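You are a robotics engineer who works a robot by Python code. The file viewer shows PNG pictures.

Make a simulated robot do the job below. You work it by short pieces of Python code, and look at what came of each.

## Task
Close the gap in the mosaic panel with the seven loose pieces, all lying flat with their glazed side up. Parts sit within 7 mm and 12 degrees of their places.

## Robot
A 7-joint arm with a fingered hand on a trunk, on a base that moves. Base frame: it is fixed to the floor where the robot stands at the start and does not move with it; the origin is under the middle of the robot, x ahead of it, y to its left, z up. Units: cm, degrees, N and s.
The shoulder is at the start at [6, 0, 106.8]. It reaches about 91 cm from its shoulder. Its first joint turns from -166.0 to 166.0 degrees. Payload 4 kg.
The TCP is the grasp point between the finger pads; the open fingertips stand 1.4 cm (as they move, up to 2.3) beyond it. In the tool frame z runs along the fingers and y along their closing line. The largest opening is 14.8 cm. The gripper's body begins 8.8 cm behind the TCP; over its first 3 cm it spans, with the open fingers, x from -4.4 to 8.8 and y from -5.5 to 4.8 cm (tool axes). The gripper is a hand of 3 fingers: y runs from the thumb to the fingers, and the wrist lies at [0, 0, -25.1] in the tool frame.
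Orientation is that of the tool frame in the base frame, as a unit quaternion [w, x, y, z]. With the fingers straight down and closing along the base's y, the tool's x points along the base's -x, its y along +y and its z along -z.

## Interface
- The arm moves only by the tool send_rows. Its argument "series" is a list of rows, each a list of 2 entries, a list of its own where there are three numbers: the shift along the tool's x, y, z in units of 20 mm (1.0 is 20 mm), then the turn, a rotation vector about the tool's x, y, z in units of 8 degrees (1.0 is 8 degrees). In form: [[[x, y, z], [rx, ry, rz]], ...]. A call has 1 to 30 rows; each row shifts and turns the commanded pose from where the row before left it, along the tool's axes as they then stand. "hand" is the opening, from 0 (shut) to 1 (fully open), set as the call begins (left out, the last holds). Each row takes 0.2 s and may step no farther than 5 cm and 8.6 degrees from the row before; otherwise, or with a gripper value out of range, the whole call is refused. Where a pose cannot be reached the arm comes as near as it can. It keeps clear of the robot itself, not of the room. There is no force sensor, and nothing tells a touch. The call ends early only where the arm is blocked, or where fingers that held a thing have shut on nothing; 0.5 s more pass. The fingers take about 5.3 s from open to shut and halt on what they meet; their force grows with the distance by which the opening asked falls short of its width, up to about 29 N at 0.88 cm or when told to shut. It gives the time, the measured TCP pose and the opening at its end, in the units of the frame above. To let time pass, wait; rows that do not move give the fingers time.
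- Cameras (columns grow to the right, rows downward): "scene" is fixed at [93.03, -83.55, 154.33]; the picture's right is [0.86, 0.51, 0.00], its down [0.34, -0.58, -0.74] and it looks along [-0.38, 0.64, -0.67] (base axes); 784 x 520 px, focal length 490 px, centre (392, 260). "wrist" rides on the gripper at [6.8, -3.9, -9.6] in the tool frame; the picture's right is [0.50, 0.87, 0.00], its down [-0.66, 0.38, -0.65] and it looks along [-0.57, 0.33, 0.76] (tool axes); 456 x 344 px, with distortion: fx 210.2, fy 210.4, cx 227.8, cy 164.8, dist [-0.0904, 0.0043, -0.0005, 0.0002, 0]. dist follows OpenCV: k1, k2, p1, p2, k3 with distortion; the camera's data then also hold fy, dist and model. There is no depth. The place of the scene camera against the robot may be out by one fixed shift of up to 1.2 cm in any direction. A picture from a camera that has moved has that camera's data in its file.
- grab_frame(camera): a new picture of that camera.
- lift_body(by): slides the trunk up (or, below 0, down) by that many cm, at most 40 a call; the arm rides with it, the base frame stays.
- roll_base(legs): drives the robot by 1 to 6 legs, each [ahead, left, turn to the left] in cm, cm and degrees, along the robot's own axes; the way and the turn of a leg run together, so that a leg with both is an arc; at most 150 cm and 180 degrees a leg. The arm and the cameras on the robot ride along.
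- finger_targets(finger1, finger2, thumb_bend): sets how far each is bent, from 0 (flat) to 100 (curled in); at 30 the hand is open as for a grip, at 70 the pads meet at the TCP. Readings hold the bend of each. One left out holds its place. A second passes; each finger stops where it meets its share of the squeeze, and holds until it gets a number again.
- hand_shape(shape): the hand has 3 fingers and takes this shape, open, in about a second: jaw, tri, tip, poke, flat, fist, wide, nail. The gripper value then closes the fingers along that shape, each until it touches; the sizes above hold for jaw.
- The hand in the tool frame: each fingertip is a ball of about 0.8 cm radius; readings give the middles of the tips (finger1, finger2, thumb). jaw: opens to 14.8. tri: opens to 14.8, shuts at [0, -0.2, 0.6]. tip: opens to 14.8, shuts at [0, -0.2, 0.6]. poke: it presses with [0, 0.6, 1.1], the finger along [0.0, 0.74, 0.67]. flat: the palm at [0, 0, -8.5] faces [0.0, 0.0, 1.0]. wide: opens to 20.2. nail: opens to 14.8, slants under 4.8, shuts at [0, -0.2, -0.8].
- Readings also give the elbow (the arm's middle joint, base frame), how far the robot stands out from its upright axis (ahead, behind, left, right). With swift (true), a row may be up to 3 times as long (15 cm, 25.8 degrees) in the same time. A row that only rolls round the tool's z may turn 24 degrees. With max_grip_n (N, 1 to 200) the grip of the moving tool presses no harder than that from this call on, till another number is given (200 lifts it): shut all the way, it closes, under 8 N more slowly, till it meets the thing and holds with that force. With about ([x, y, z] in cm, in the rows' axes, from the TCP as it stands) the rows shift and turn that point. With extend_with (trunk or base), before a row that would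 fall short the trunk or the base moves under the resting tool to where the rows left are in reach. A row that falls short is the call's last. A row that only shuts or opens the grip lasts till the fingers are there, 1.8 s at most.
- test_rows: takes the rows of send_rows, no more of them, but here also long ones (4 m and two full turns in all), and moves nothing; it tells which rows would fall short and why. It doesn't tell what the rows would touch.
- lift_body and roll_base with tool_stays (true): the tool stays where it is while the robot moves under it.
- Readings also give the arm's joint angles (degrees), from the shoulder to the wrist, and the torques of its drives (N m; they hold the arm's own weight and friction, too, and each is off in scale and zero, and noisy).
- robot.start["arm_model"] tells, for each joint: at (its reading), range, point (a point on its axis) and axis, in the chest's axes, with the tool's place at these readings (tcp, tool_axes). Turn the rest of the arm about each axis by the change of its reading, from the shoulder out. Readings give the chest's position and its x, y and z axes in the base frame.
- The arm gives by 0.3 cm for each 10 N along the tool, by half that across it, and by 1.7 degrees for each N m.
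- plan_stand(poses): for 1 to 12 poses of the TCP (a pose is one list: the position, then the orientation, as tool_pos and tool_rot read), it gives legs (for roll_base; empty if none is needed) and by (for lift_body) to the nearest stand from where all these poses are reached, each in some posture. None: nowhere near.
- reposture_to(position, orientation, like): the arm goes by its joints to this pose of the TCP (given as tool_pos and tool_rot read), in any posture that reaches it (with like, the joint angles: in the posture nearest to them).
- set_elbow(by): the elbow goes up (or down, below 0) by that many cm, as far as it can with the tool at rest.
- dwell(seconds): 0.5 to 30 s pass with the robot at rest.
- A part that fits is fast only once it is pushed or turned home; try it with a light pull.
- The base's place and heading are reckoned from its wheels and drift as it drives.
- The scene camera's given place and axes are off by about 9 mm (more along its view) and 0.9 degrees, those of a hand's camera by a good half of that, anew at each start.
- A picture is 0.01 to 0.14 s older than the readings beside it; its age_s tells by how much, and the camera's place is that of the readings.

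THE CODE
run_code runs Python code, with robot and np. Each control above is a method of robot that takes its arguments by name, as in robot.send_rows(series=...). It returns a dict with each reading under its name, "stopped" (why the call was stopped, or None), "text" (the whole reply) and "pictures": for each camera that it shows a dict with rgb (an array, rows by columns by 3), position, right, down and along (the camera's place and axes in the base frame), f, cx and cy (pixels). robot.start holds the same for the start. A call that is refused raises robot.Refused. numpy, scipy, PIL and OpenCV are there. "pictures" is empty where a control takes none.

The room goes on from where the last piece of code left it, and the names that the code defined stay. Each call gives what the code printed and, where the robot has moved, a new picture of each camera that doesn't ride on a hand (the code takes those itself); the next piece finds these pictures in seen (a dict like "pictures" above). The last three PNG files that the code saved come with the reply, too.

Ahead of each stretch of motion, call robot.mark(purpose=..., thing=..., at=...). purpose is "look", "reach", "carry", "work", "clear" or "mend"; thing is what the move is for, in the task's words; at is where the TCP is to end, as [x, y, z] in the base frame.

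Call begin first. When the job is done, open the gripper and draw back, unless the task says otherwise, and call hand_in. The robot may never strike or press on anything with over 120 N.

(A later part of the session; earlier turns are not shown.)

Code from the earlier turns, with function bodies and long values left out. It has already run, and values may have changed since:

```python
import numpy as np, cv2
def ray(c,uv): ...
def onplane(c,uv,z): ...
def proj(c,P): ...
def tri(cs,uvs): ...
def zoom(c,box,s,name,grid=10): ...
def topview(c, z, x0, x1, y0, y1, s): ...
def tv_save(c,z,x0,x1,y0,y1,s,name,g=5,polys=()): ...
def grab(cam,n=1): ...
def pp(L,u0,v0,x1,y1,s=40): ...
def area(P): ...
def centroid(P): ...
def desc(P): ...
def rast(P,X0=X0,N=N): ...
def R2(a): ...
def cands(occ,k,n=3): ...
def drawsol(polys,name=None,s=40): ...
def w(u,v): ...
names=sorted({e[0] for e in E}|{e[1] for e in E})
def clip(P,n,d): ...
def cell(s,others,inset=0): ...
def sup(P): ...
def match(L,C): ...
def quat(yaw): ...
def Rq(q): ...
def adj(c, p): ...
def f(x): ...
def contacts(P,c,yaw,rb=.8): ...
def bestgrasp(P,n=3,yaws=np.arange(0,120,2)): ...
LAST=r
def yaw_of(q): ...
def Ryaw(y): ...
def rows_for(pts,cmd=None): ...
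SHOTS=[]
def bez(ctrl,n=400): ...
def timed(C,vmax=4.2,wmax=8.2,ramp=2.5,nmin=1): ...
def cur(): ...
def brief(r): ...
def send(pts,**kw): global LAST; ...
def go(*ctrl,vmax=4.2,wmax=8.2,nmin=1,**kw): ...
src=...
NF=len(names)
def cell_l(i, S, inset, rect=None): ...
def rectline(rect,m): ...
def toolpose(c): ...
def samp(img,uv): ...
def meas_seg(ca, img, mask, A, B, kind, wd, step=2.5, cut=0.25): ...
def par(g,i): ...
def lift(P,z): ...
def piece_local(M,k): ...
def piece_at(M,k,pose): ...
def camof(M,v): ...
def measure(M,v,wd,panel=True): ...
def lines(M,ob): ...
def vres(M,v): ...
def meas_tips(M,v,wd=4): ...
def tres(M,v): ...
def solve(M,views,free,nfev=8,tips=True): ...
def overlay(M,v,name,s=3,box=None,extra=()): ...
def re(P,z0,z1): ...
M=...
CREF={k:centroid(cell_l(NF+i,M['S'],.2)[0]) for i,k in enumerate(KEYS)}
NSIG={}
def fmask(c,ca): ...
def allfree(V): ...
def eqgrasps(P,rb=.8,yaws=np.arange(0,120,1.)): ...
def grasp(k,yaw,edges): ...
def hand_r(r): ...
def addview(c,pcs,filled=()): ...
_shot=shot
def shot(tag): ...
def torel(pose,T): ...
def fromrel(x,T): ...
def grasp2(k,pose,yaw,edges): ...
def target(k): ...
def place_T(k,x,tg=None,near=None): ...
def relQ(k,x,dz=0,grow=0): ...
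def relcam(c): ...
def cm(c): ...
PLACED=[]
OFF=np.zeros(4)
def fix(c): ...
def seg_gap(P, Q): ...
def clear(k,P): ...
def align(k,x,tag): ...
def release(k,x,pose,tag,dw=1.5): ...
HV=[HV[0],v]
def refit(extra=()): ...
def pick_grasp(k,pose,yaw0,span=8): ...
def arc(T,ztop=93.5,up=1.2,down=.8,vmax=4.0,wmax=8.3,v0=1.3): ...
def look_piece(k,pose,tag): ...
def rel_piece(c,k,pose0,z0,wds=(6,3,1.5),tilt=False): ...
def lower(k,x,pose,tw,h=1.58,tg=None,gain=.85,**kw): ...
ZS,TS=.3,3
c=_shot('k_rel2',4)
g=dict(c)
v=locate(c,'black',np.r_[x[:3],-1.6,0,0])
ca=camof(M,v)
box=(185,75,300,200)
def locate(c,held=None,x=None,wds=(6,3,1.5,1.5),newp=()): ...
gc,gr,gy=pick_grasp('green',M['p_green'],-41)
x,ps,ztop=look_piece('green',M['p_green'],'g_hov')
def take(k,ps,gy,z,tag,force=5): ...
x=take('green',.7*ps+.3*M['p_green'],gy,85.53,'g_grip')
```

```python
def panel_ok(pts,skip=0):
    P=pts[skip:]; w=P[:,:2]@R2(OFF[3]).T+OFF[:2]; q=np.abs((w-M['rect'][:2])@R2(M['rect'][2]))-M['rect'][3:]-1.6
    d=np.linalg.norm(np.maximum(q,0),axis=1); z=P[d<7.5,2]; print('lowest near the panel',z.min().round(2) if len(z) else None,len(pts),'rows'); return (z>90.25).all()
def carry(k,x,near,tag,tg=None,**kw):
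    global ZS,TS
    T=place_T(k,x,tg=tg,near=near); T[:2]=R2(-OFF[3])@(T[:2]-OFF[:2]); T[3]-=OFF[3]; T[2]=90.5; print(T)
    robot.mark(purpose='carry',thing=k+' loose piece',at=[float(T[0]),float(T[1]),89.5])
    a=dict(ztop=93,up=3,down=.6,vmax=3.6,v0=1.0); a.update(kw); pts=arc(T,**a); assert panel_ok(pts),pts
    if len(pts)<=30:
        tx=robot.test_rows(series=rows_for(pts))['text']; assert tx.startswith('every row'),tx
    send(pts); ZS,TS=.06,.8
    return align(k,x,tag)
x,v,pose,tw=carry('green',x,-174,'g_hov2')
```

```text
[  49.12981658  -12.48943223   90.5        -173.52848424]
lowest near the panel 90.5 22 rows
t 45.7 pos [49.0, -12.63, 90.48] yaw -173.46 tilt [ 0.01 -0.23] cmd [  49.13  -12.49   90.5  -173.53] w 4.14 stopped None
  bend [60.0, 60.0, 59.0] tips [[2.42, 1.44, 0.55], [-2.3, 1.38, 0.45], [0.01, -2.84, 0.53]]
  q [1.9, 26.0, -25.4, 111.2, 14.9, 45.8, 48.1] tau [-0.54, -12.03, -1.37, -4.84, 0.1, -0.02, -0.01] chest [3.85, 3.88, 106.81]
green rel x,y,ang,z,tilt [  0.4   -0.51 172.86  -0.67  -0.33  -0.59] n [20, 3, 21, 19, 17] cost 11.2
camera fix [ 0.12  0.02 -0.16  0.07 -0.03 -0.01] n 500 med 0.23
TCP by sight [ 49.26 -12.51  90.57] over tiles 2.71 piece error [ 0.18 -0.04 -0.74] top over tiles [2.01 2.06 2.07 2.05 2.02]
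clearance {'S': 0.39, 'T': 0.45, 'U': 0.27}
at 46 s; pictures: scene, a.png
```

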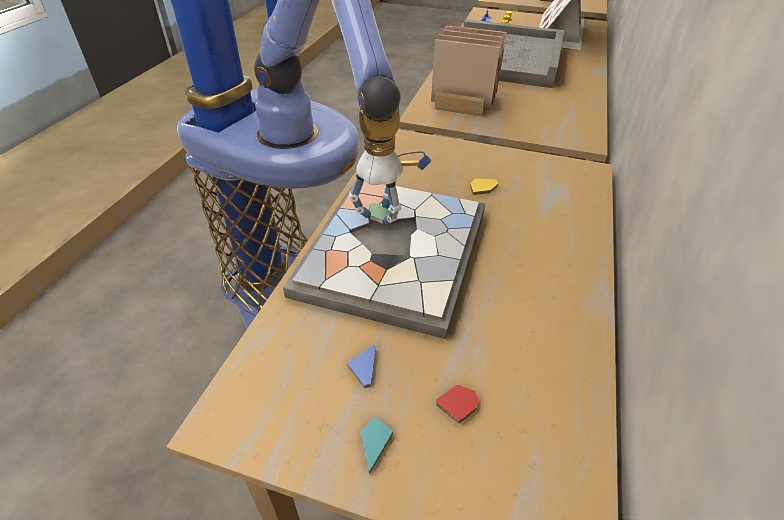

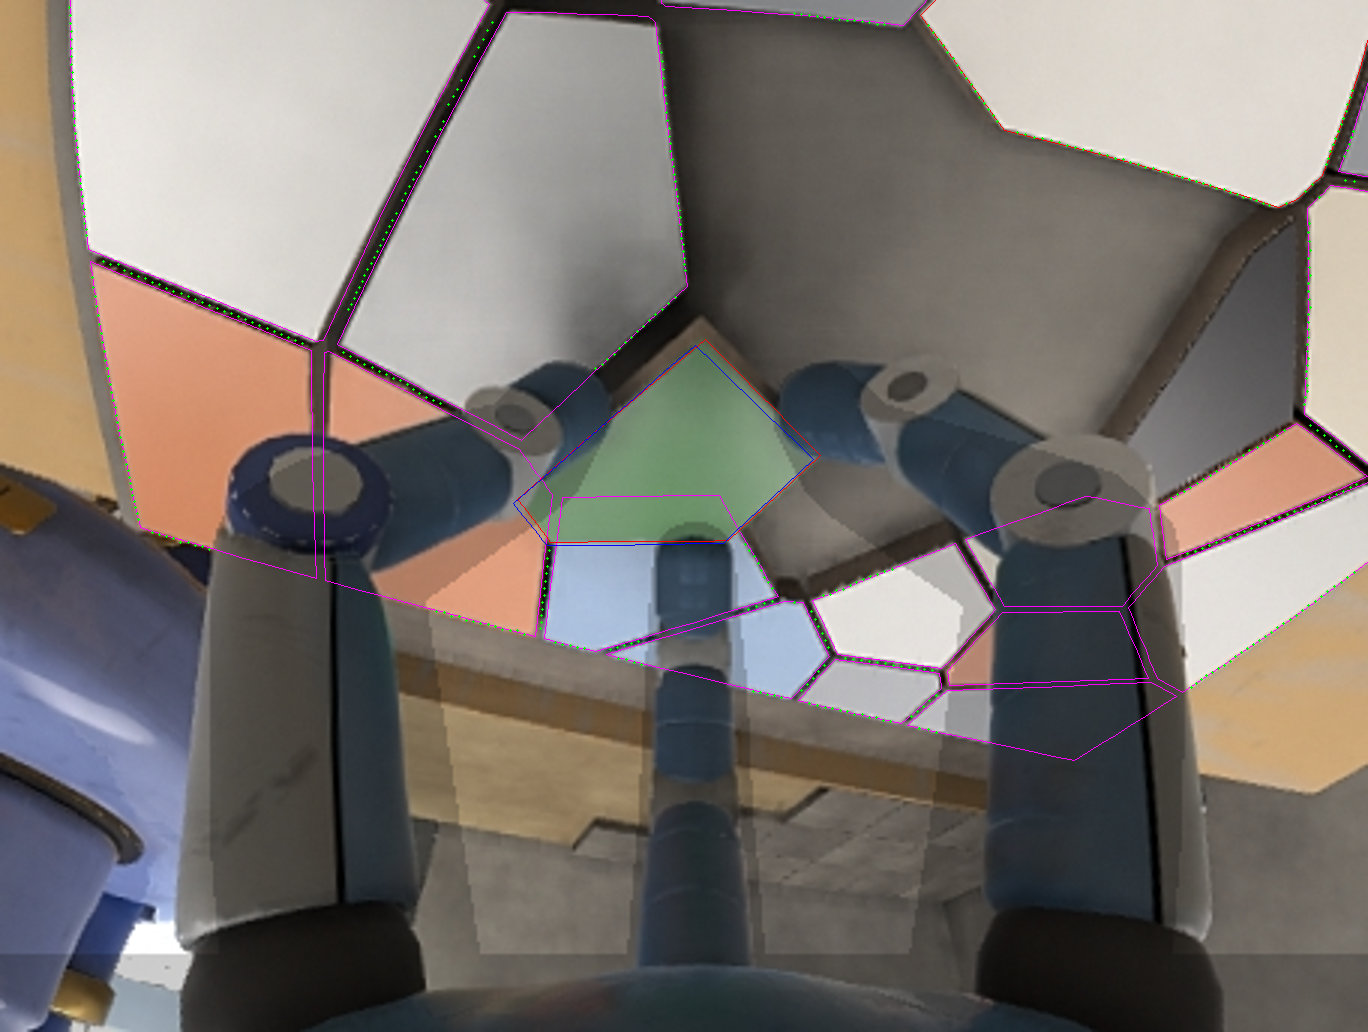

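```python
def lower(k,x,pose,tw,h=1.58,tg=None,**kw):
    tg=target(k) if tg is None else tg
    me=(np.array(LAST['tool_pos'])+toolpose(SHOTS[-1])[0])/2-cur()[:3]
    da=tg[2]-pose[2]; tcp=tg[:2]+R2(da)@(tw[:2]-pose[:2]); d=R2(-OFF[3])@(tcp-tw[:2])+.75*me[:2]
    T=cur()+np.r_[d,h-(tw[2]-M['z'][0])+.5*(me[2]-.05),da]; print('residual',me.round(2),'step',(T-cur()).round(2))
    return go(T,nmin=3,**kw)
HV.append(v); refit()
x,v,pose,tw=align('green',x,'g_hov3')
lower('green',x,pose,tw,h=1.6,tg=target('green')+[-.04,.02,0])
x,v,pose,tw=align('green',x,'g_low')
```

```text
refit [87.85 84.85] [0.155 0.148] [ 54.72 -15.93  13.13  14.45  17.96] [0.11, 0.12, 0.13, 0.11, 0.17, 0.11, 0.14, 0.15, 0.14] {'white': [0.1, 0.1, -1.96], 'black': [0.02, -0.03, 0.0]}
green rel x,y,ang,z,tilt [  0.38  -0.52 173.16  -0.66  -0.16  -0.52] n [20, 3, 21, 19, 17] cost 10.6
camera fix [ 0.12  0.01 -0.15  0.05  0.    0.01] n 503 med 0.14
TCP by sight [ 49.26 -12.51  90.56] over tiles 2.71 piece error [ 0.19 -0.04 -0.44] top over tiles [2.02 2.06 2.07 2.06 2.04]
clearance {'S': 0.42, 'T': 0.48, 'U': 0.29}
residual [-0.08 -0.07 -0.04] step [-0.28  0.01 -1.15  0.44]
t 46.7 pos [48.75, -12.51, 89.45] yaw -172.89 tilt [-0.13  0.22] cmd [  48.85  -12.48   89.35 -173.09] w 4.15 stopped None
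  bend [59.0, 60.0, 59.0] tips [[2.42, 1.44, 0.55], [-2.3, 1.38, 0.45], [-0.01, -2.81, 0.48]]
  q [2.7, 27.1, -24.6, 112.0, 15.8, 44.4, 46.6] tau [-0.53, -11.71, -1.38, -4.99, 0.08, 0.06, 0.1] chest [3.84, 3.88, 106.81]
green rel x,y,ang,z,tilt [  0.4   -0.53 173.48  -0.64   0.08  -0.03] n [20, 3, 20, 19, 17] cost 6.9
camera fix [ 0.06  0.03 -0.08  0.04 -0.06  0.06] n 458 med 0.15
TCP by sight [ 48.95 -12.47  89.42] over tiles 1.56 piece error [-0.15  0.01  0.45] top over tiles [0.92 0.93 0.93 0.93 0.92]
clearance {'S': 0.17, 'T': 0.16, 'U': 0.3}
at 47 s; pictures: scene, a.png
```

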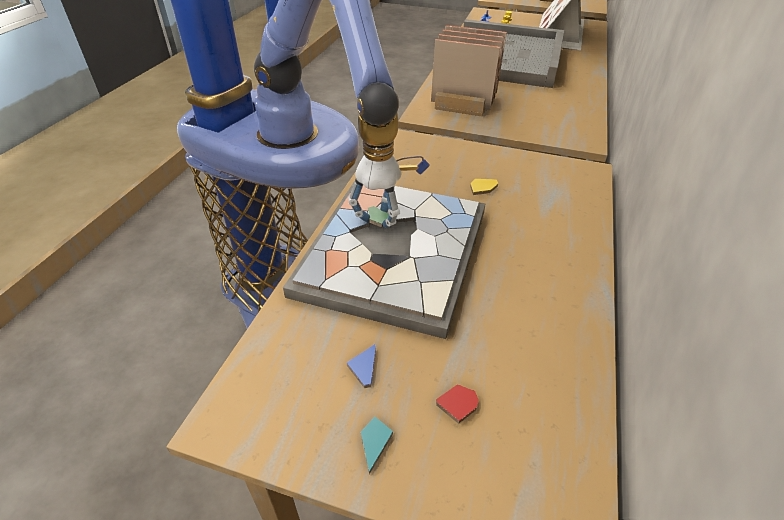

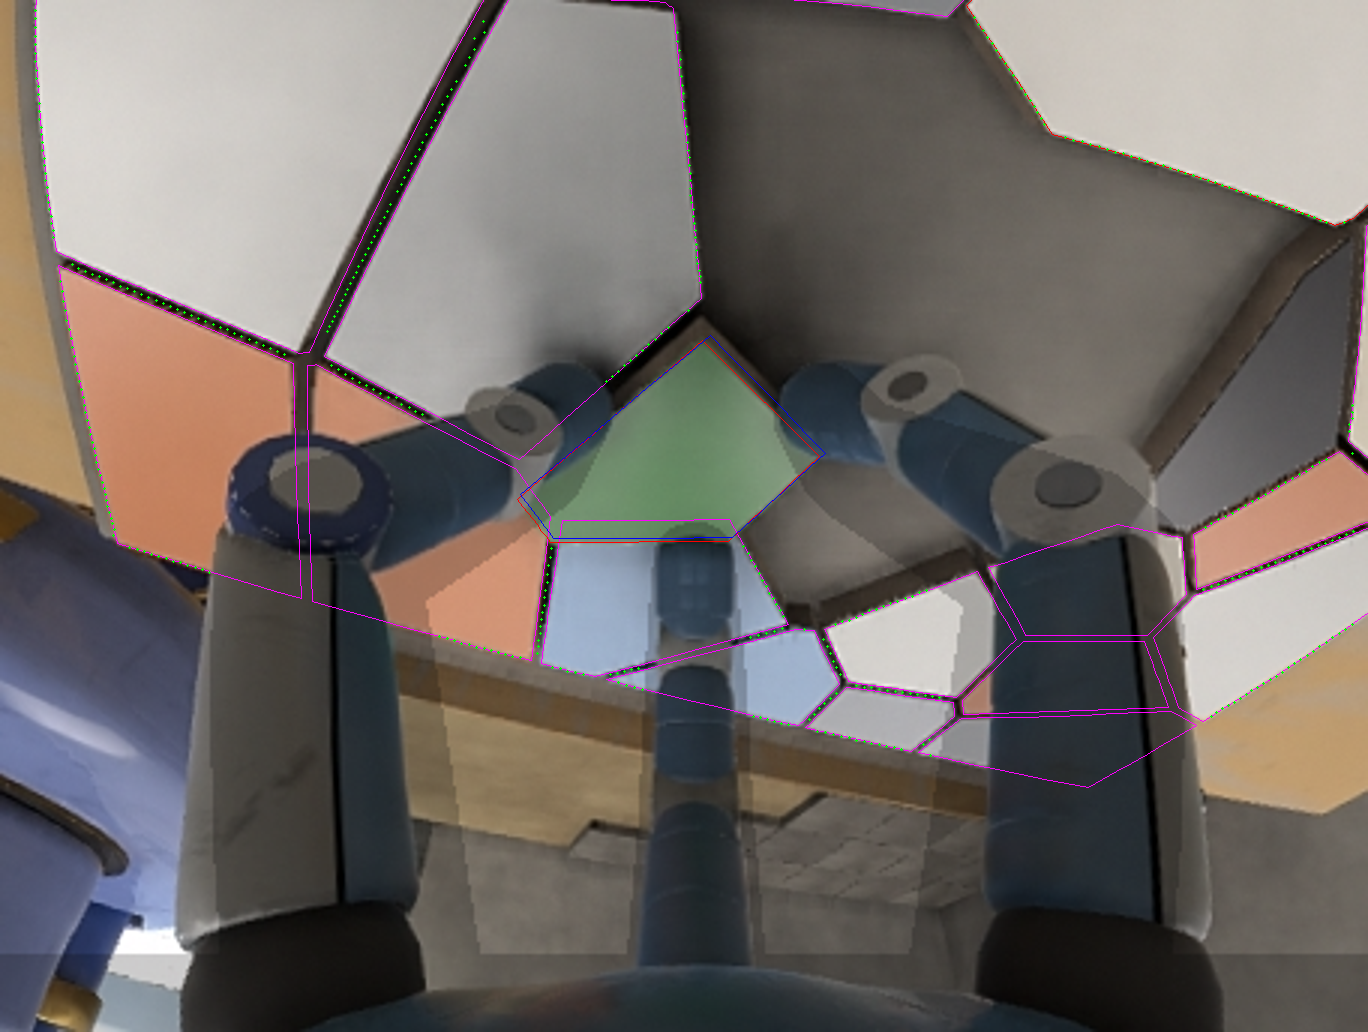

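```python
i0=src.index('def meas_seg'); i1=src.index('def par(')
exec(src[i0:i1].replace('hw=.11*sc[k]','hw=.145*sc[k]'))
def release(k,x,tw,tag,dw=1.5):
    global ZS,TS
    robot.mark(purpose='clear',thing=k+' loose piece',at=[float(a) for a in cur()[:3]])
    send([cur()],hand=float((LAST['width']+dw)/14.8)); ZS,TS=.3,3
    c=shot(tag); x2,im=rel_piece(c,k,x[:3],M['z'][0]-tw[2],wds=(4,3,2,1.5),tilt=True); im.save('b.png')
    v=locate(c,k,x2); ca=camof(M,v); cr=relcam(c); Rw=cm(ca)@cm(cr).T; tw=ca['position']-Rw@cr['position']
    Q=relQ(k,x2)@Rw.T+tw; ce=Rw@[x2[0],x2[1],x2[3]]+tw; ang=(x2[2]+np.degrees(np.arctan2(Rw[1,0],Rw[0,0]))+180)%360-180
    M['q_'+k]=np.r_[ce[:2],ang]
    print('error',(M['q_'+k]-target(k)).round(2),'top over tiles',(Q[:,2]-M['z'][0]).round(2),clear(k,Q[:,:2]))
    return c
c=release('green',x,tw,'g_rel')
```

```text
t 47.9 pos [48.76, -12.5, 89.45] yaw -172.89 tilt [-0.13  0.22] cmd [  48.85  -12.48   89.35 -173.09] w 5.92 stopped None
  bend [55.0, 54.0, 54.0] tips [[3.11, 1.86, 0.58], [-3.36, 1.94, 0.54], [-0.02, -3.63, 0.59]]
  q [2.7, 27.1, -24.6, 112.0, 15.8, 44.4, 46.6] tau [-0.57, -12.04, -1.64, -4.76, -0.02, 0.13, 0.1] chest [3.84, 3.89, 106.81]
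green rel x,y,ang,z,tilt [  0.39  -0.29 170.88  -1.61   0.34  -0.87] n [43, 8, 34, 23, 28] cost 19.2
camera fix [ 0.07  0.01 -0.08  0.02 -0.08  0.06] n 452 med 0.15
error [-0.09 -0.22 -2.18] top over tiles [-0.1  -0.02  0.   -0.02 -0.07] {'S': 0.05, 'T': 0.3, 'U': 0.42}
at 48 s; pictures: scene, b.png
```

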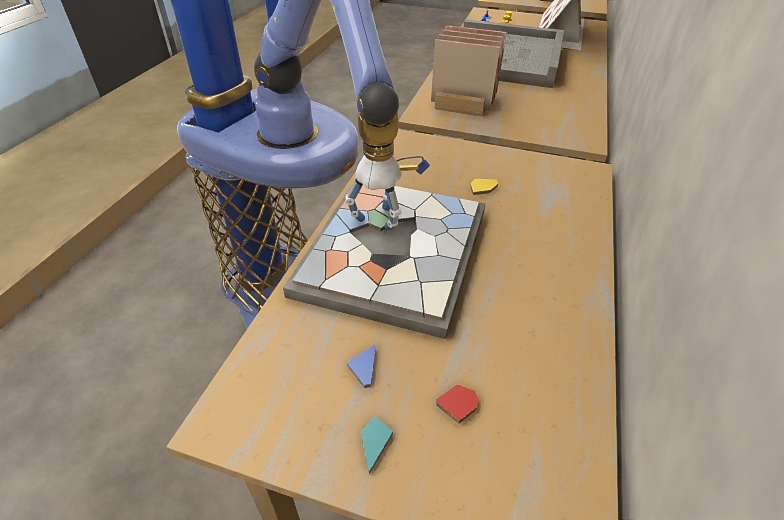

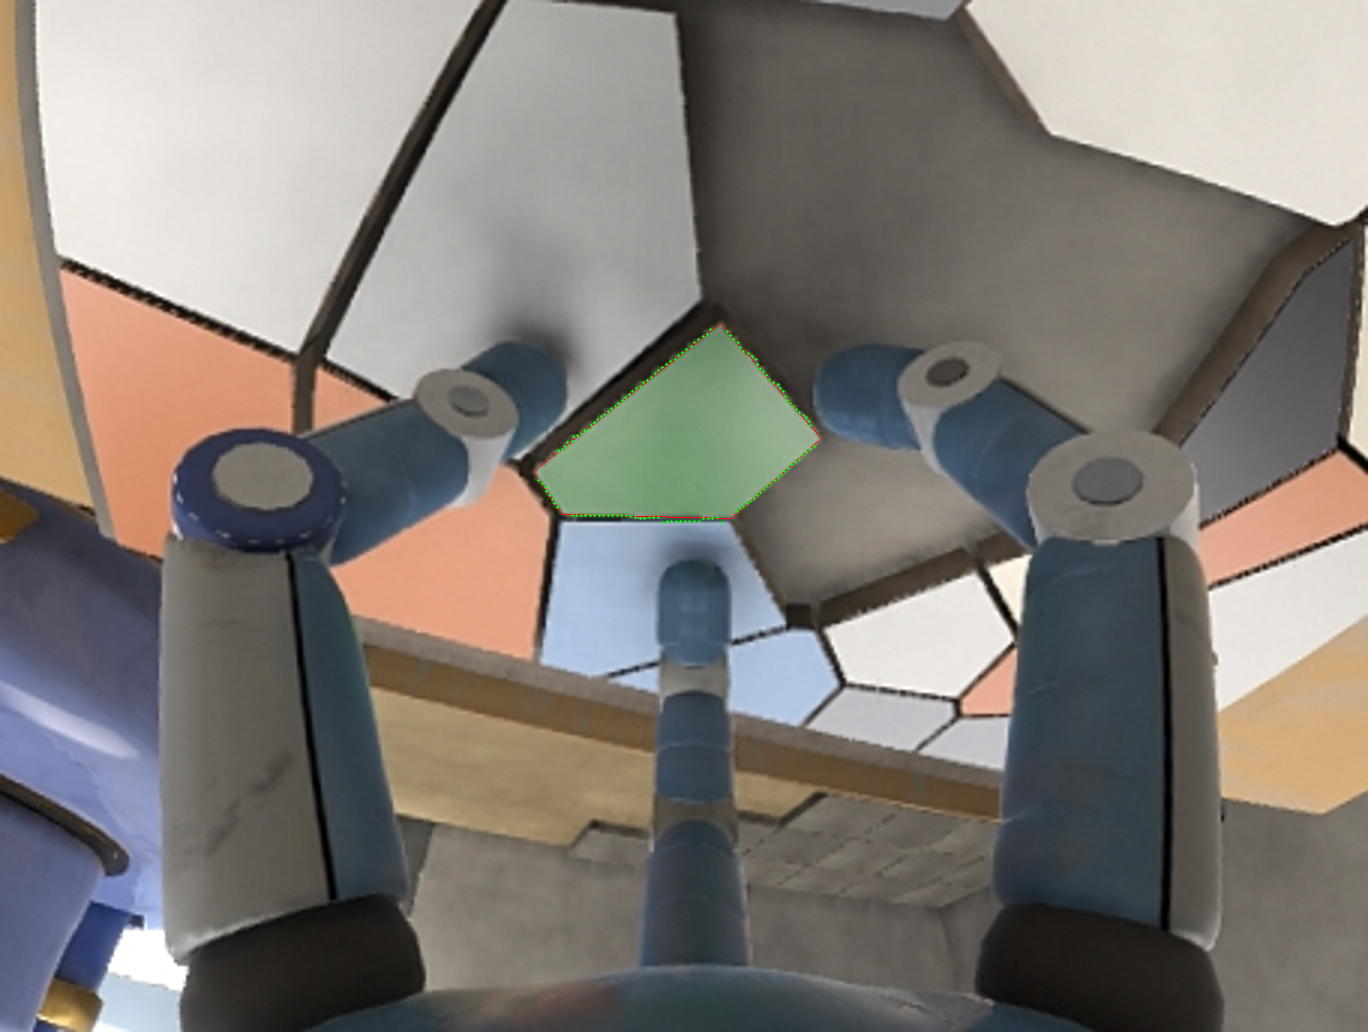

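```python
PLACED.append('green')
from scipy.optimize import minimize
def plan_rest(rest,verbose=True):
    fixed=[cell_l(i,M['S'],M['ins'][1],M['rect'])[0] for i in range(NF)]+[piece_at(M,j,M['q_'+j]) for j in PLACED]; fn=names+PLACED
    L={k:piece_local(M,k)[0] for k in rest}
    def P(k,d): return L[k]@R2(d[2]*15).T+CREF[k]+d[:2]
    z=np.zeros(3)
    pairs=[(a,None,j) for a,k in enumerate(rest) for j,F in enumerate(fixed) if seg_gap(P(k,z),F)<1]+[(a,b,None) for a in range(len(rest)) for b in range(a) if seg_gap(P(rest[a],z),P(rest[b],z))<1]
    def gaps(x):
        Ps=[P(k,x[3*a:3*a+3]) for a,k in enumerate(rest)]
        return np.array([seg_gap(Ps[a],fixed[j] if b is None else Ps[b]) for a,b,j in pairs])
    def f(x): return .04*np.log(np.exp(-gaps(x)/.04).sum())+.05*x@x
    o=minimize(f,np.zeros(3*len(rest)),method='Powell'); o=minimize(f,o.x,method='Nelder-Mead',options=dict(maxiter=4000,initial_simplex=o.x+np.vstack([np.zeros(len(o.x)),.04*np.eye(len(o.x))])))
    out={k:target(k)+o.x[3*a:3*a+3]*[1,1,15] for a,k in enumerate(rest)}
    print({k:(out[k]-target(k)).round(2).tolist() for k in rest}); print([(rest[a],fn[j] if b is None else rest[b],round(float(g),2)) for (a,b,j),g in zip(pairs,gaps(o.x))])
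    return out
TG=plan_rest(['yellow','red','teal','blue'])
```

```text
{'yellow': [0.01, -0.01, -0.0], 'red': [0.07, -0.14, -0.59], 'teal': [0.11, -0.01, -0.0], 'blue': [0.05, -0.0, -0.07]}
[('yellow', 'D', 0.6), ('yellow', 'E', 0.3), ('yellow', 'U', 0.32), ('yellow', 'white', 0.41), ('yellow', 'green', 0.32), ('red', 'N', 0.23), ('red', 'Q', 0.18), ('red', 'R', 0.3), ('red', 'S', 0.4), ('red', 'green', 0.17), ('teal', 'N', 0.34), ('teal', 'Q', 0.45), ('teal', 'black', 0.28), ('blue', 'K', 0.86), ('blue', 'white', 0.28), ('blue', 'black', 0.33), ('red', 'yellow', 0.33), ('teal', 'red', 0.28), ('blue', 'yellow', 0.31), ('blue', 'red', 0.29), ('blue', 'teal', 0.3)]
at 48 s; pictures: none, as the robot has not moved
```

```python
gc,gr,gy=pick_grasp('yellow',M['p_yellow'],-152)
robot.mark(purpose='reach',thing='yellow loose piece',at=[float(gc[0]),float(gc[1]),85.6])
pts=arc([gc[0],gc[1],87.3,gy],ztop=92.5,up=.8,down=2); assert panel_ok(pts,1)
send(pts,hand=hand_r(gr+.8)); ZS,TS=.3,3
x,ps,ztop=look_piece('yellow',M['p_yellow'],'y_hov')
```

```text
yellow grasp yaw -149.0 [61.06 15.71] r 3.64 [[9.8, 26.0, 4.3], [0.8, 1.2, 1.1], [2.0, 0.0, 4.0]]
lowest near the panel 91.07 13 rows
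t 50.8 pos [61.03, 15.77, 87.38] yaw -149.04 tilt [-0.3 -0.2] cmd [  61.06   15.71   87.3  -149.  ] w 7.29 stopped None
  bend [51.0, 50.0, 50.0] tips [[3.81, 2.14, 0.61], [-3.89, 2.22, 0.62], [0.01, -4.45, 0.58]]
  q [-23.5, 42.4, -15.3, 86.9, 12.7, 52.8, 63.2] tau [0.0, -17.04, -1.18, -5.22, 0.17, -0.05, 0.0] chest [3.86, 3.9, 106.81]
yellow rel x,y,ang,z,tilt [ -0.36  -0.04 330.63  -2.49  -0.     0.  ] n [27, 30, 33, 15, 51, 18] cost 6.6
pose [ 61.35  15.93 181.63] expected [ 61.47  16.03 181.55] top 84.81
at 51 s; pictures: scene, a.png
```

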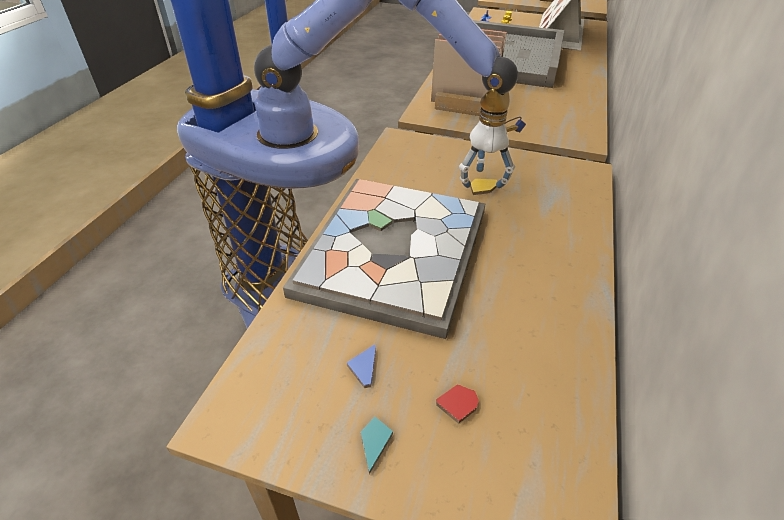

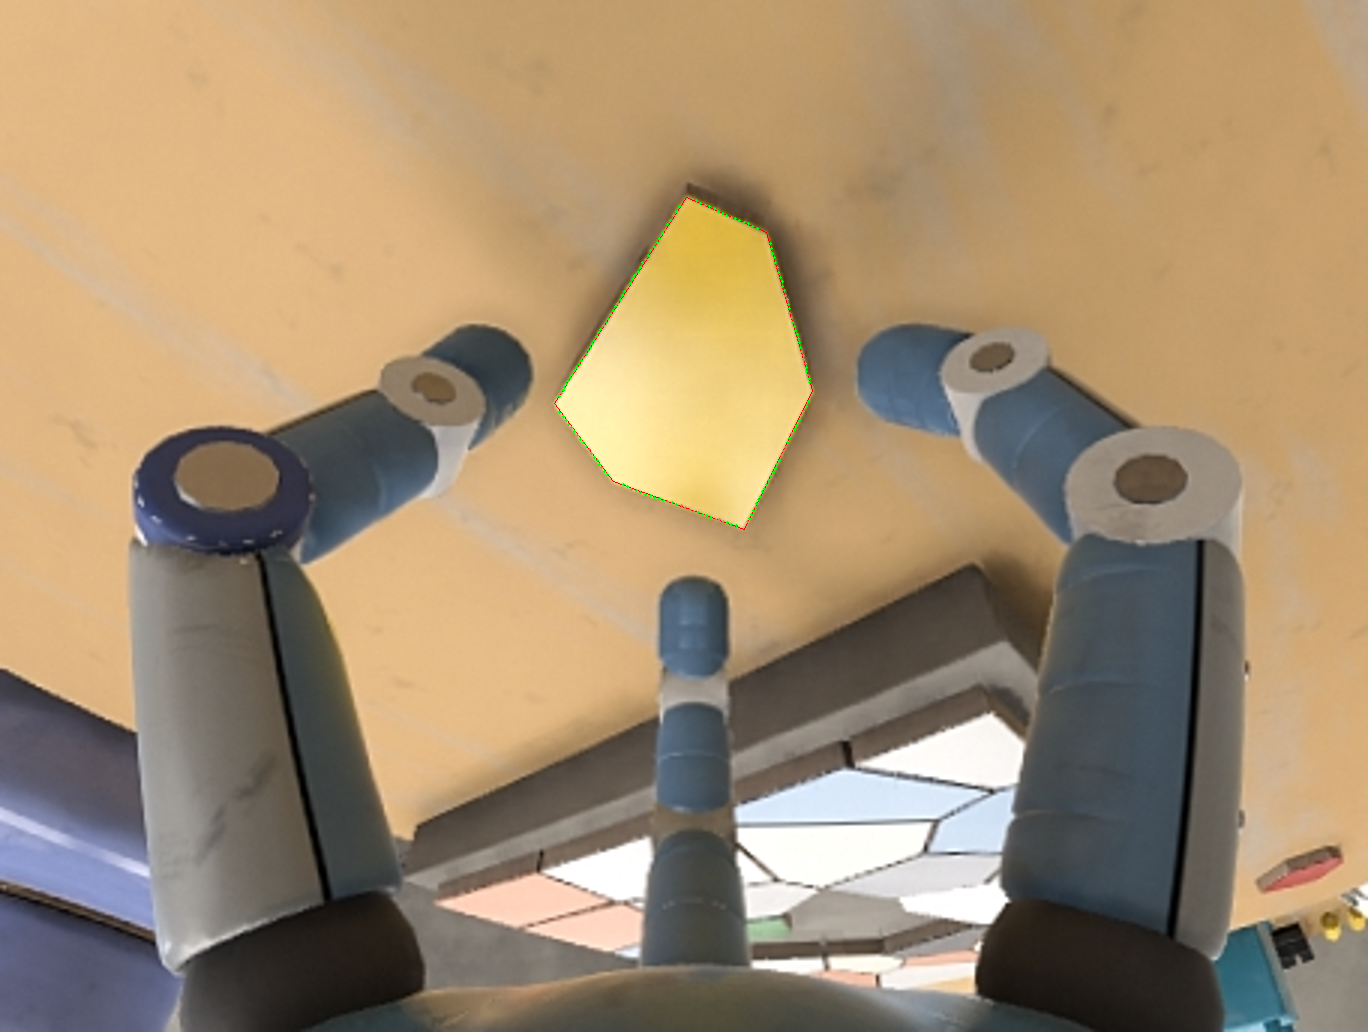

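```python
x=take('yellow',.8*ps+.2*M['p_yellow'],-151,85.57,'y_grip',force=6)
```

```text
yellow grasp yaw -150.0 [60.98 15.65] r 3.63 [[8.8, 25.0, 3.2], [0.7, 1.2, 1.1], [2.0, 0.0, 4.0]]
t 51.7 pos [60.79, 15.77, 85.66] yaw -149.98 tilt [0.11 0.03] cmd [  60.98   15.65   85.57 -150.  ] w 7.29 stopped None
  bend [51.0, 50.0, 50.0] tips [[3.81, 2.14, 0.61], [-3.89, 2.22, 0.62], [0.01, -4.45, 0.58]]
  q [-23.3, 43.5, -15.0, 88.5, 13.6, 49.7, 63.4] tau [-0.3, -16.87, -1.21, -5.1, 0.14, -0.07, 0.02] chest [3.84, 3.89, 106.81]
yellow rel x,y,ang,z,tilt [ -0.56  -0.03 331.63  -0.67  -0.    -0.  ] n [28, 33, 36, 18, 56, 20] cost 6.3
t 53.3 pos [60.79, 15.77, 85.66] yaw -149.98 tilt [0.11 0.03] cmd [  60.98   15.65   85.57 -150.  ] w 5.3 stopped None
  bend [55.0, 57.0, 56.0] tips [[3.08, 1.75, 0.42], [-2.77, 1.45, 0.6], [0.01, -3.42, 0.51]]
  q [-23.3, 43.5, -15.0, 88.5, 13.6, 49.7, 63.4] tau [-0.42, -16.41, -1.43, -5.41, 0.1, -0.03, 0.05] chest [3.86, 3.9, 106.8]
yellow rel x,y,ang,z,tilt [ -0.6    0.01 333.    -0.64   0.    -0.  ] n [13, 30, 21, 18, 36, 18] cost 5.3
[[ 3.75  7.37  0.67  2.  ]
 [ 3.49 23.6   1.48  0.  ]
 [ 3.54  1.85  1.13  4.  ]] [3.54, 3.13, 3.42]
at 53 s; pictures: scene, a.png
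```

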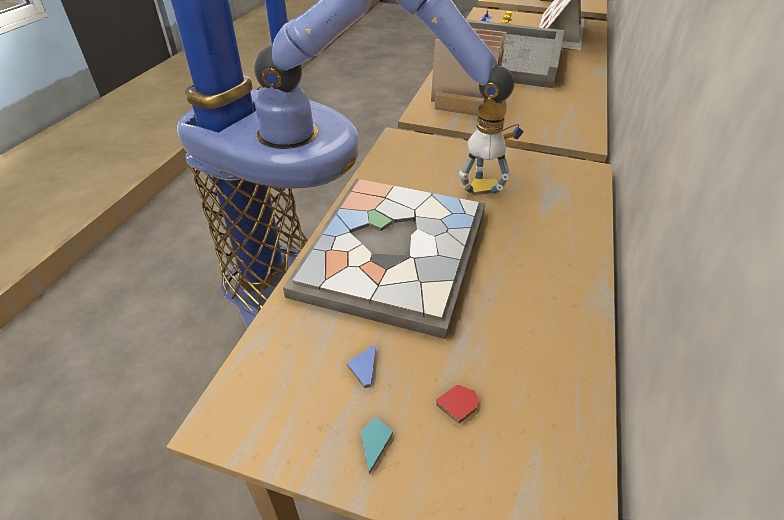

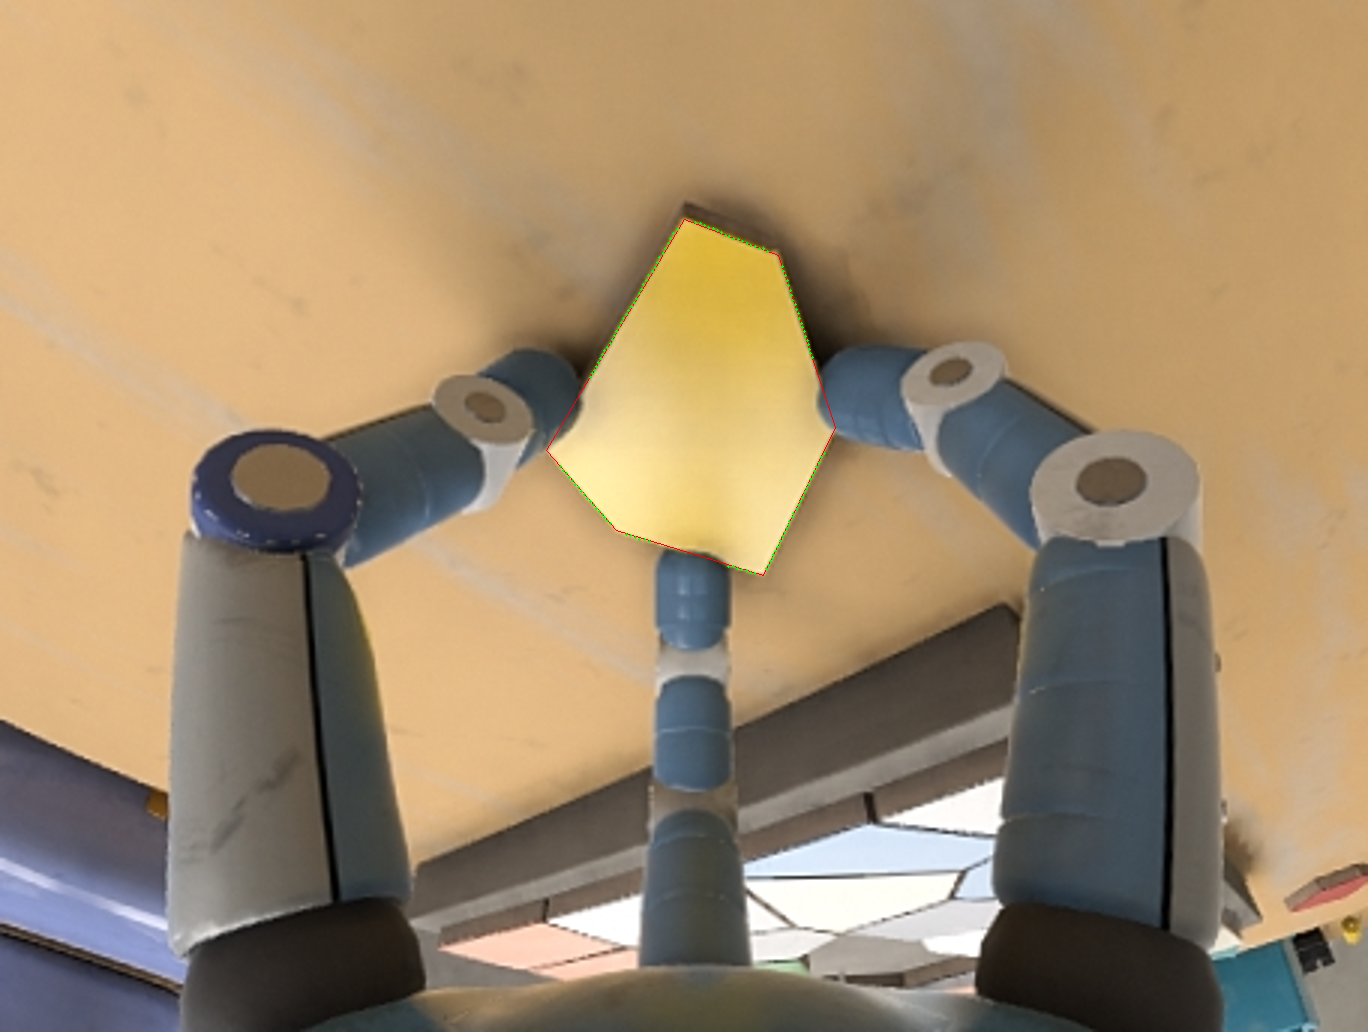

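```python
x[3]=-.71
x,v,pose,tw=carry('yellow',x,27,'y_hov2',up=3.6)
```

```text
[ 54.6090806  -11.60357752  90.5         27.00438532]
lowest near the panel 90.5 27 rows
t 59.0 pos [54.54, -11.73, 90.49] yaw 26.82 tilt [0.06 0.25] cmd [ 54.61 -11.6   90.5   27.  ] w 5.3 stopped None
  bend [55.0, 57.0, 56.0] tips [[3.08, 1.75, 0.42], [-2.64, 1.61, 0.65], [0.0, -3.32, 0.56]]
  q [33.9, 32.1, 19.2, 99.9, -12.8, 50.2, -125.9] tau [-0.87, -14.96, 1.17, -5.21, 0.0, -0.07, 0.08] chest [3.86, 3.89, 106.81]
yellow rel x,y,ang,z,tilt [ -0.61   0.06 333.58  -0.65  -0.2   -0.4 ] n [12, 29, 21, 18, 36, 18] cost 12.0
camera fix [-0.04 -0.05 -0.16  0.05  0.12 -0.08] n 585 med 0.17
TCP by sight [ 54.6  -11.83  90.44] over tiles 2.59 piece error [-0.05 -0.18  0.27] top over tiles [1.97 1.96 1.92 1.9  1.9  1.95]
clearance {'D': 0.72, 'E': 0.44, 'U': 0.39, 'white': 0.45, 'green': 0.29}
at 59 s; pictures: scene, a.png
```

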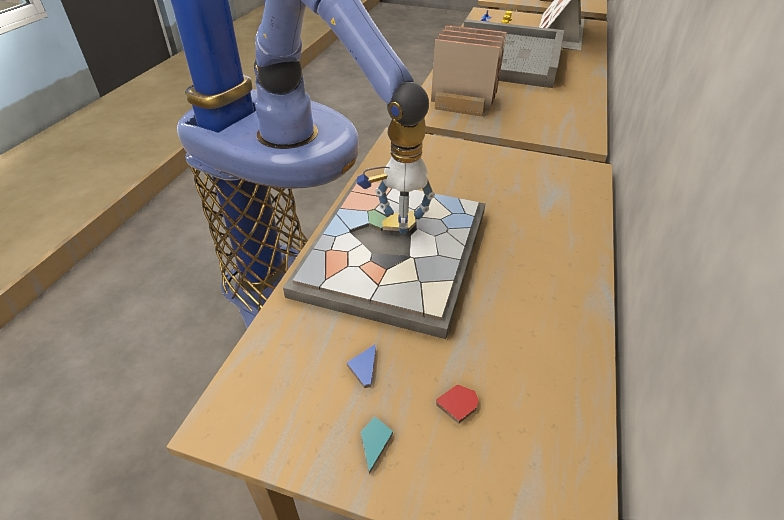

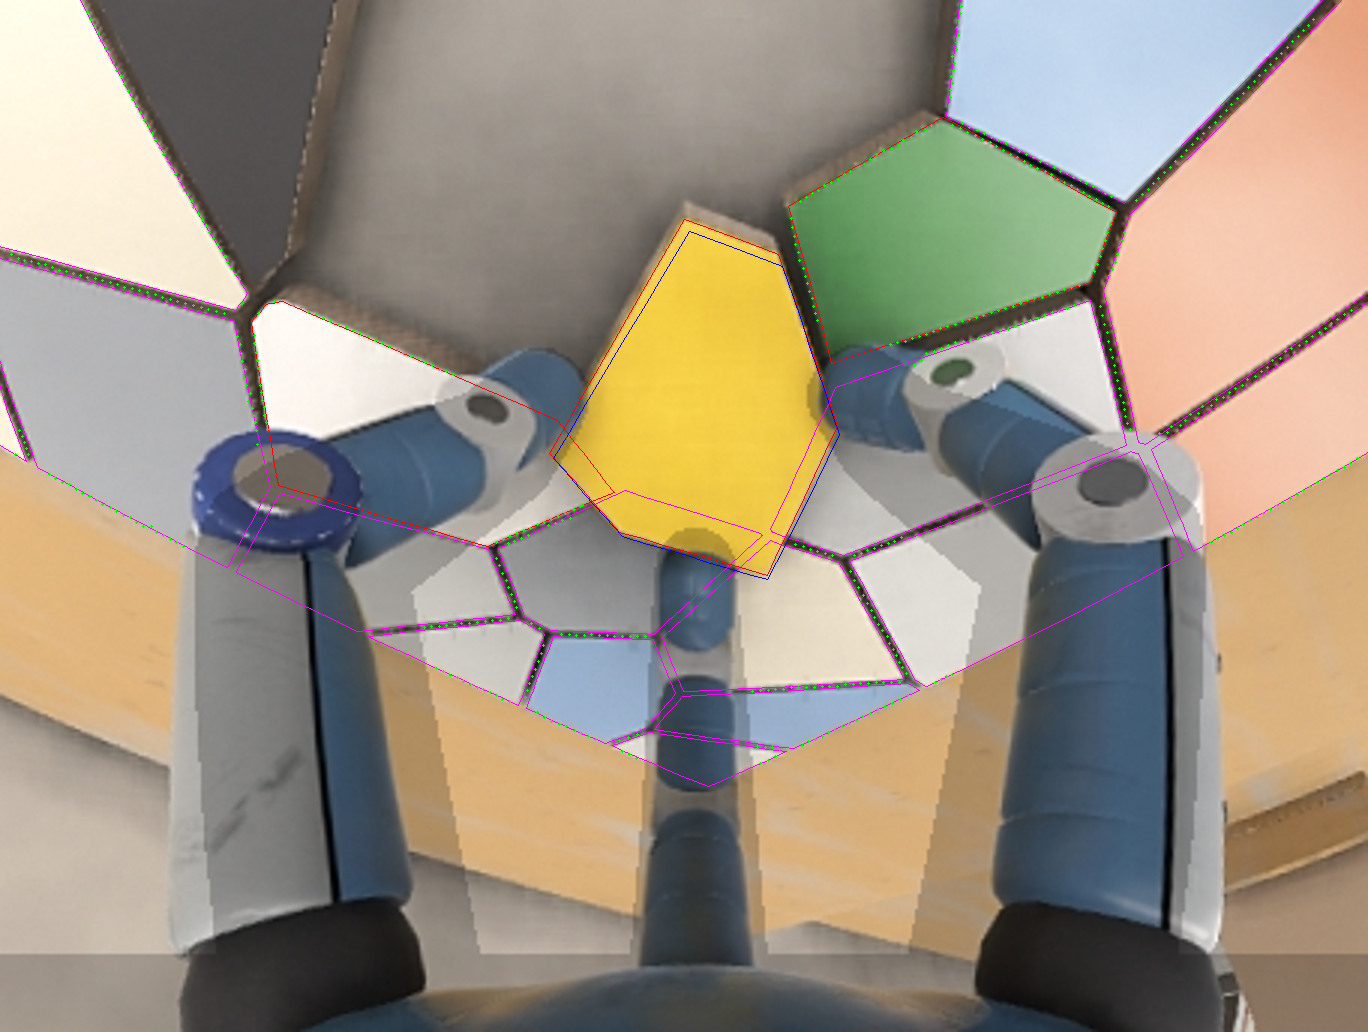

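```python
HV.append(v); refit()
x,v,pose,tw=align('yellow',x,'y_hov3')
lower('yellow',x,pose,tw,h=1.6,tg=target('yellow')+[.03,.02,.3],max_grip_n=3.5)
x,v,pose,tw=align('yellow',x,'y_low')
```

```text
refit [87.84 84.84] [0.155 0.15 ] [ 54.72 -15.93  13.11  14.46  17.95] [0.1, 0.12, 0.13, 0.11, 0.17, 0.1, 0.13, 0.14, 0.15, 0.13] {'white': [0.09, 0.09, -2.01], 'black': [0.02, -0.03, 0.0], 'green': [-0.06, -0.22, -1.4]}
yellow rel x,y,ang,z,tilt [ -0.61   0.06 333.57  -0.64  -0.08  -0.18] n [12, 30, 20, 18, 36, 18] cost 10.2
camera fix [-0.04 -0.06 -0.15  0.03  0.14 -0.09] n 567 med 0.13
TCP by sight [ 54.6  -11.83  90.43] over tiles 2.59 piece error [-0.05 -0.18  0.28] top over tiles [1.96 1.97 1.94 1.92 1.91 1.95]
clearance {'D': 0.73, 'E': 0.44, 'U': 0.39, 'white': 0.45, 'green': 0.28}
residual [-0.01 -0.11 -0.07] step [ 0.07  0.11 -1.05  0.02]
t 60.1 pos [54.54, -11.53, 89.42] yaw 26.71 tilt [0.2  0.16] cmd [ 54.68 -11.49  89.45  27.02] w 5.28 stopped None
  bend [55.0, 57.0, 56.0] tips [[3.07, 1.93, 0.55], [-2.79, 1.75, 0.63], [0.02, -3.44, 0.59]]
  q [33.4, 33.0, 18.9, 100.3, -13.2, 48.9, -125.2] tau [-0.65, -13.87, 1.3, -5.14, -0.05, -0.11, 0.1] chest [3.85, 3.88, 106.81]
yellow rel x,y,ang,z,tilt [ -0.6    0.09 333.4   -0.68  -0.37   0.16] n [13, 29, 22, 18, 37, 18] cost 8.1
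camera fix [-0.18 -0.11 -0.17 -0.07  0.03  0.07] n 583 med 0.13
TCP by sight [ 54.67 -11.66  89.49] over tiles 1.64 piece error [0.02 0.02 0.  ] top over tiles [0.97 0.96 0.96 0.97 0.97 0.97]
clearance {'D': 0.59, 'E': 0.27, 'U': 0.31, 'white': 0.4, 'green': 0.31}
at 60 s; pictures: scene, a.png
```

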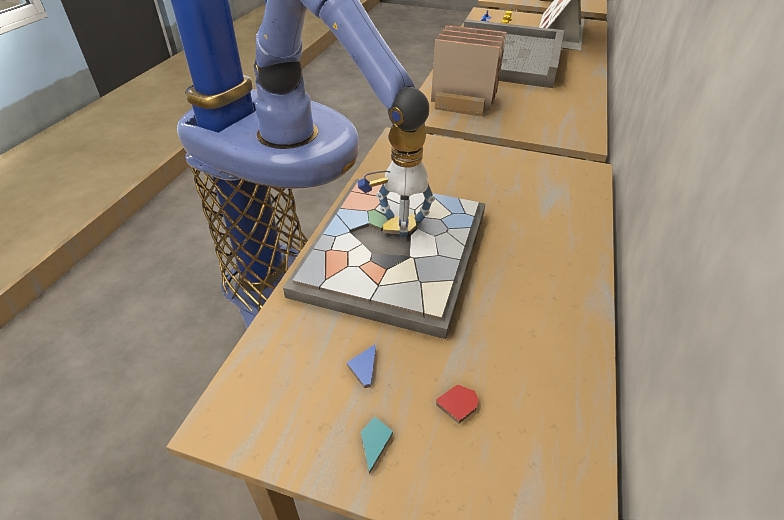

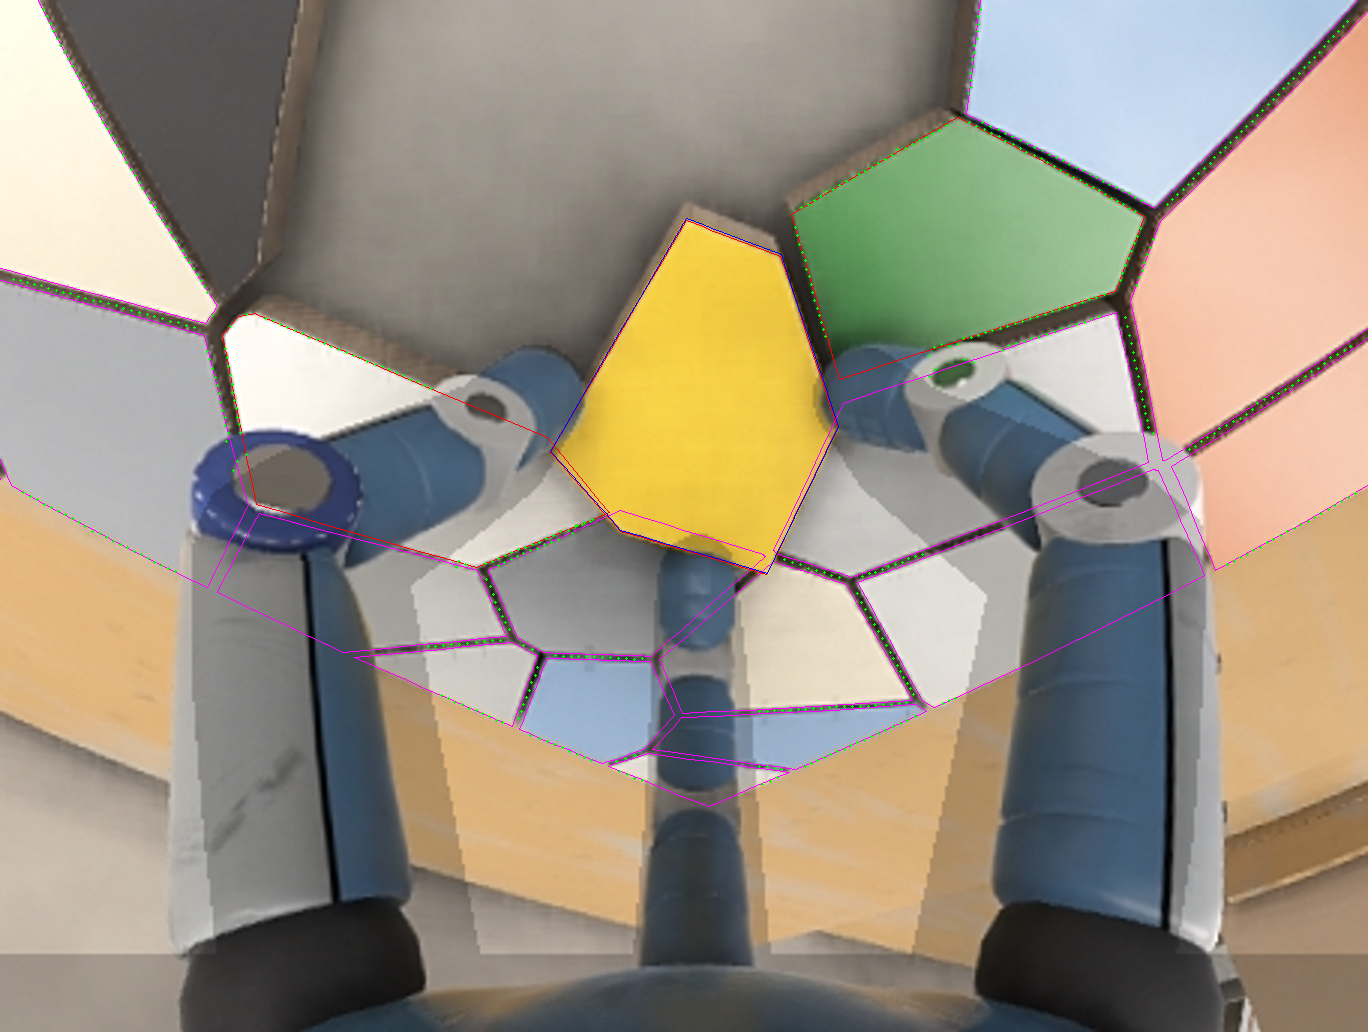

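```python
c=release('yellow',x,tw,'y_rel')
```

```text
t 61.6 pos [54.54, -11.51, 89.41] yaw 26.71 tilt [0.2  0.16] cmd [ 54.68 -11.49  89.45  27.02] w 6.98 stopped None
  bend [51.0, 51.0, 51.0] tips [[3.79, 2.18, 0.67], [-3.7, 2.11, 0.61], [0.0, -4.2, 0.61]]
  q [33.4, 33.0, 18.9, 100.3, -13.2, 48.9, -125.2] tau [-0.11, -14.17, 1.35, -5.02, 0.01, 0.02, 0.02] chest [3.85, 3.89, 106.81]
yellow rel x,y,ang,z,tilt [ -0.59   0.03 334.42  -1.61  -0.34   0.26] n [29, 32, 35, 17, 53, 19] cost 4.8
camera fix [-0.18 -0.11 -0.17 -0.07  0.01  0.07] n 589 med 0.14
error [ 0.06 -0.01  1.  ] top over tiles [0.02 0.01 0.02 0.03 0.03 0.02] {'D': 0.59, 'E': 0.24, 'U': 0.29, 'white': 0.34, 'green': 0.35}
at 62 s; pictures: scene, b.png
```

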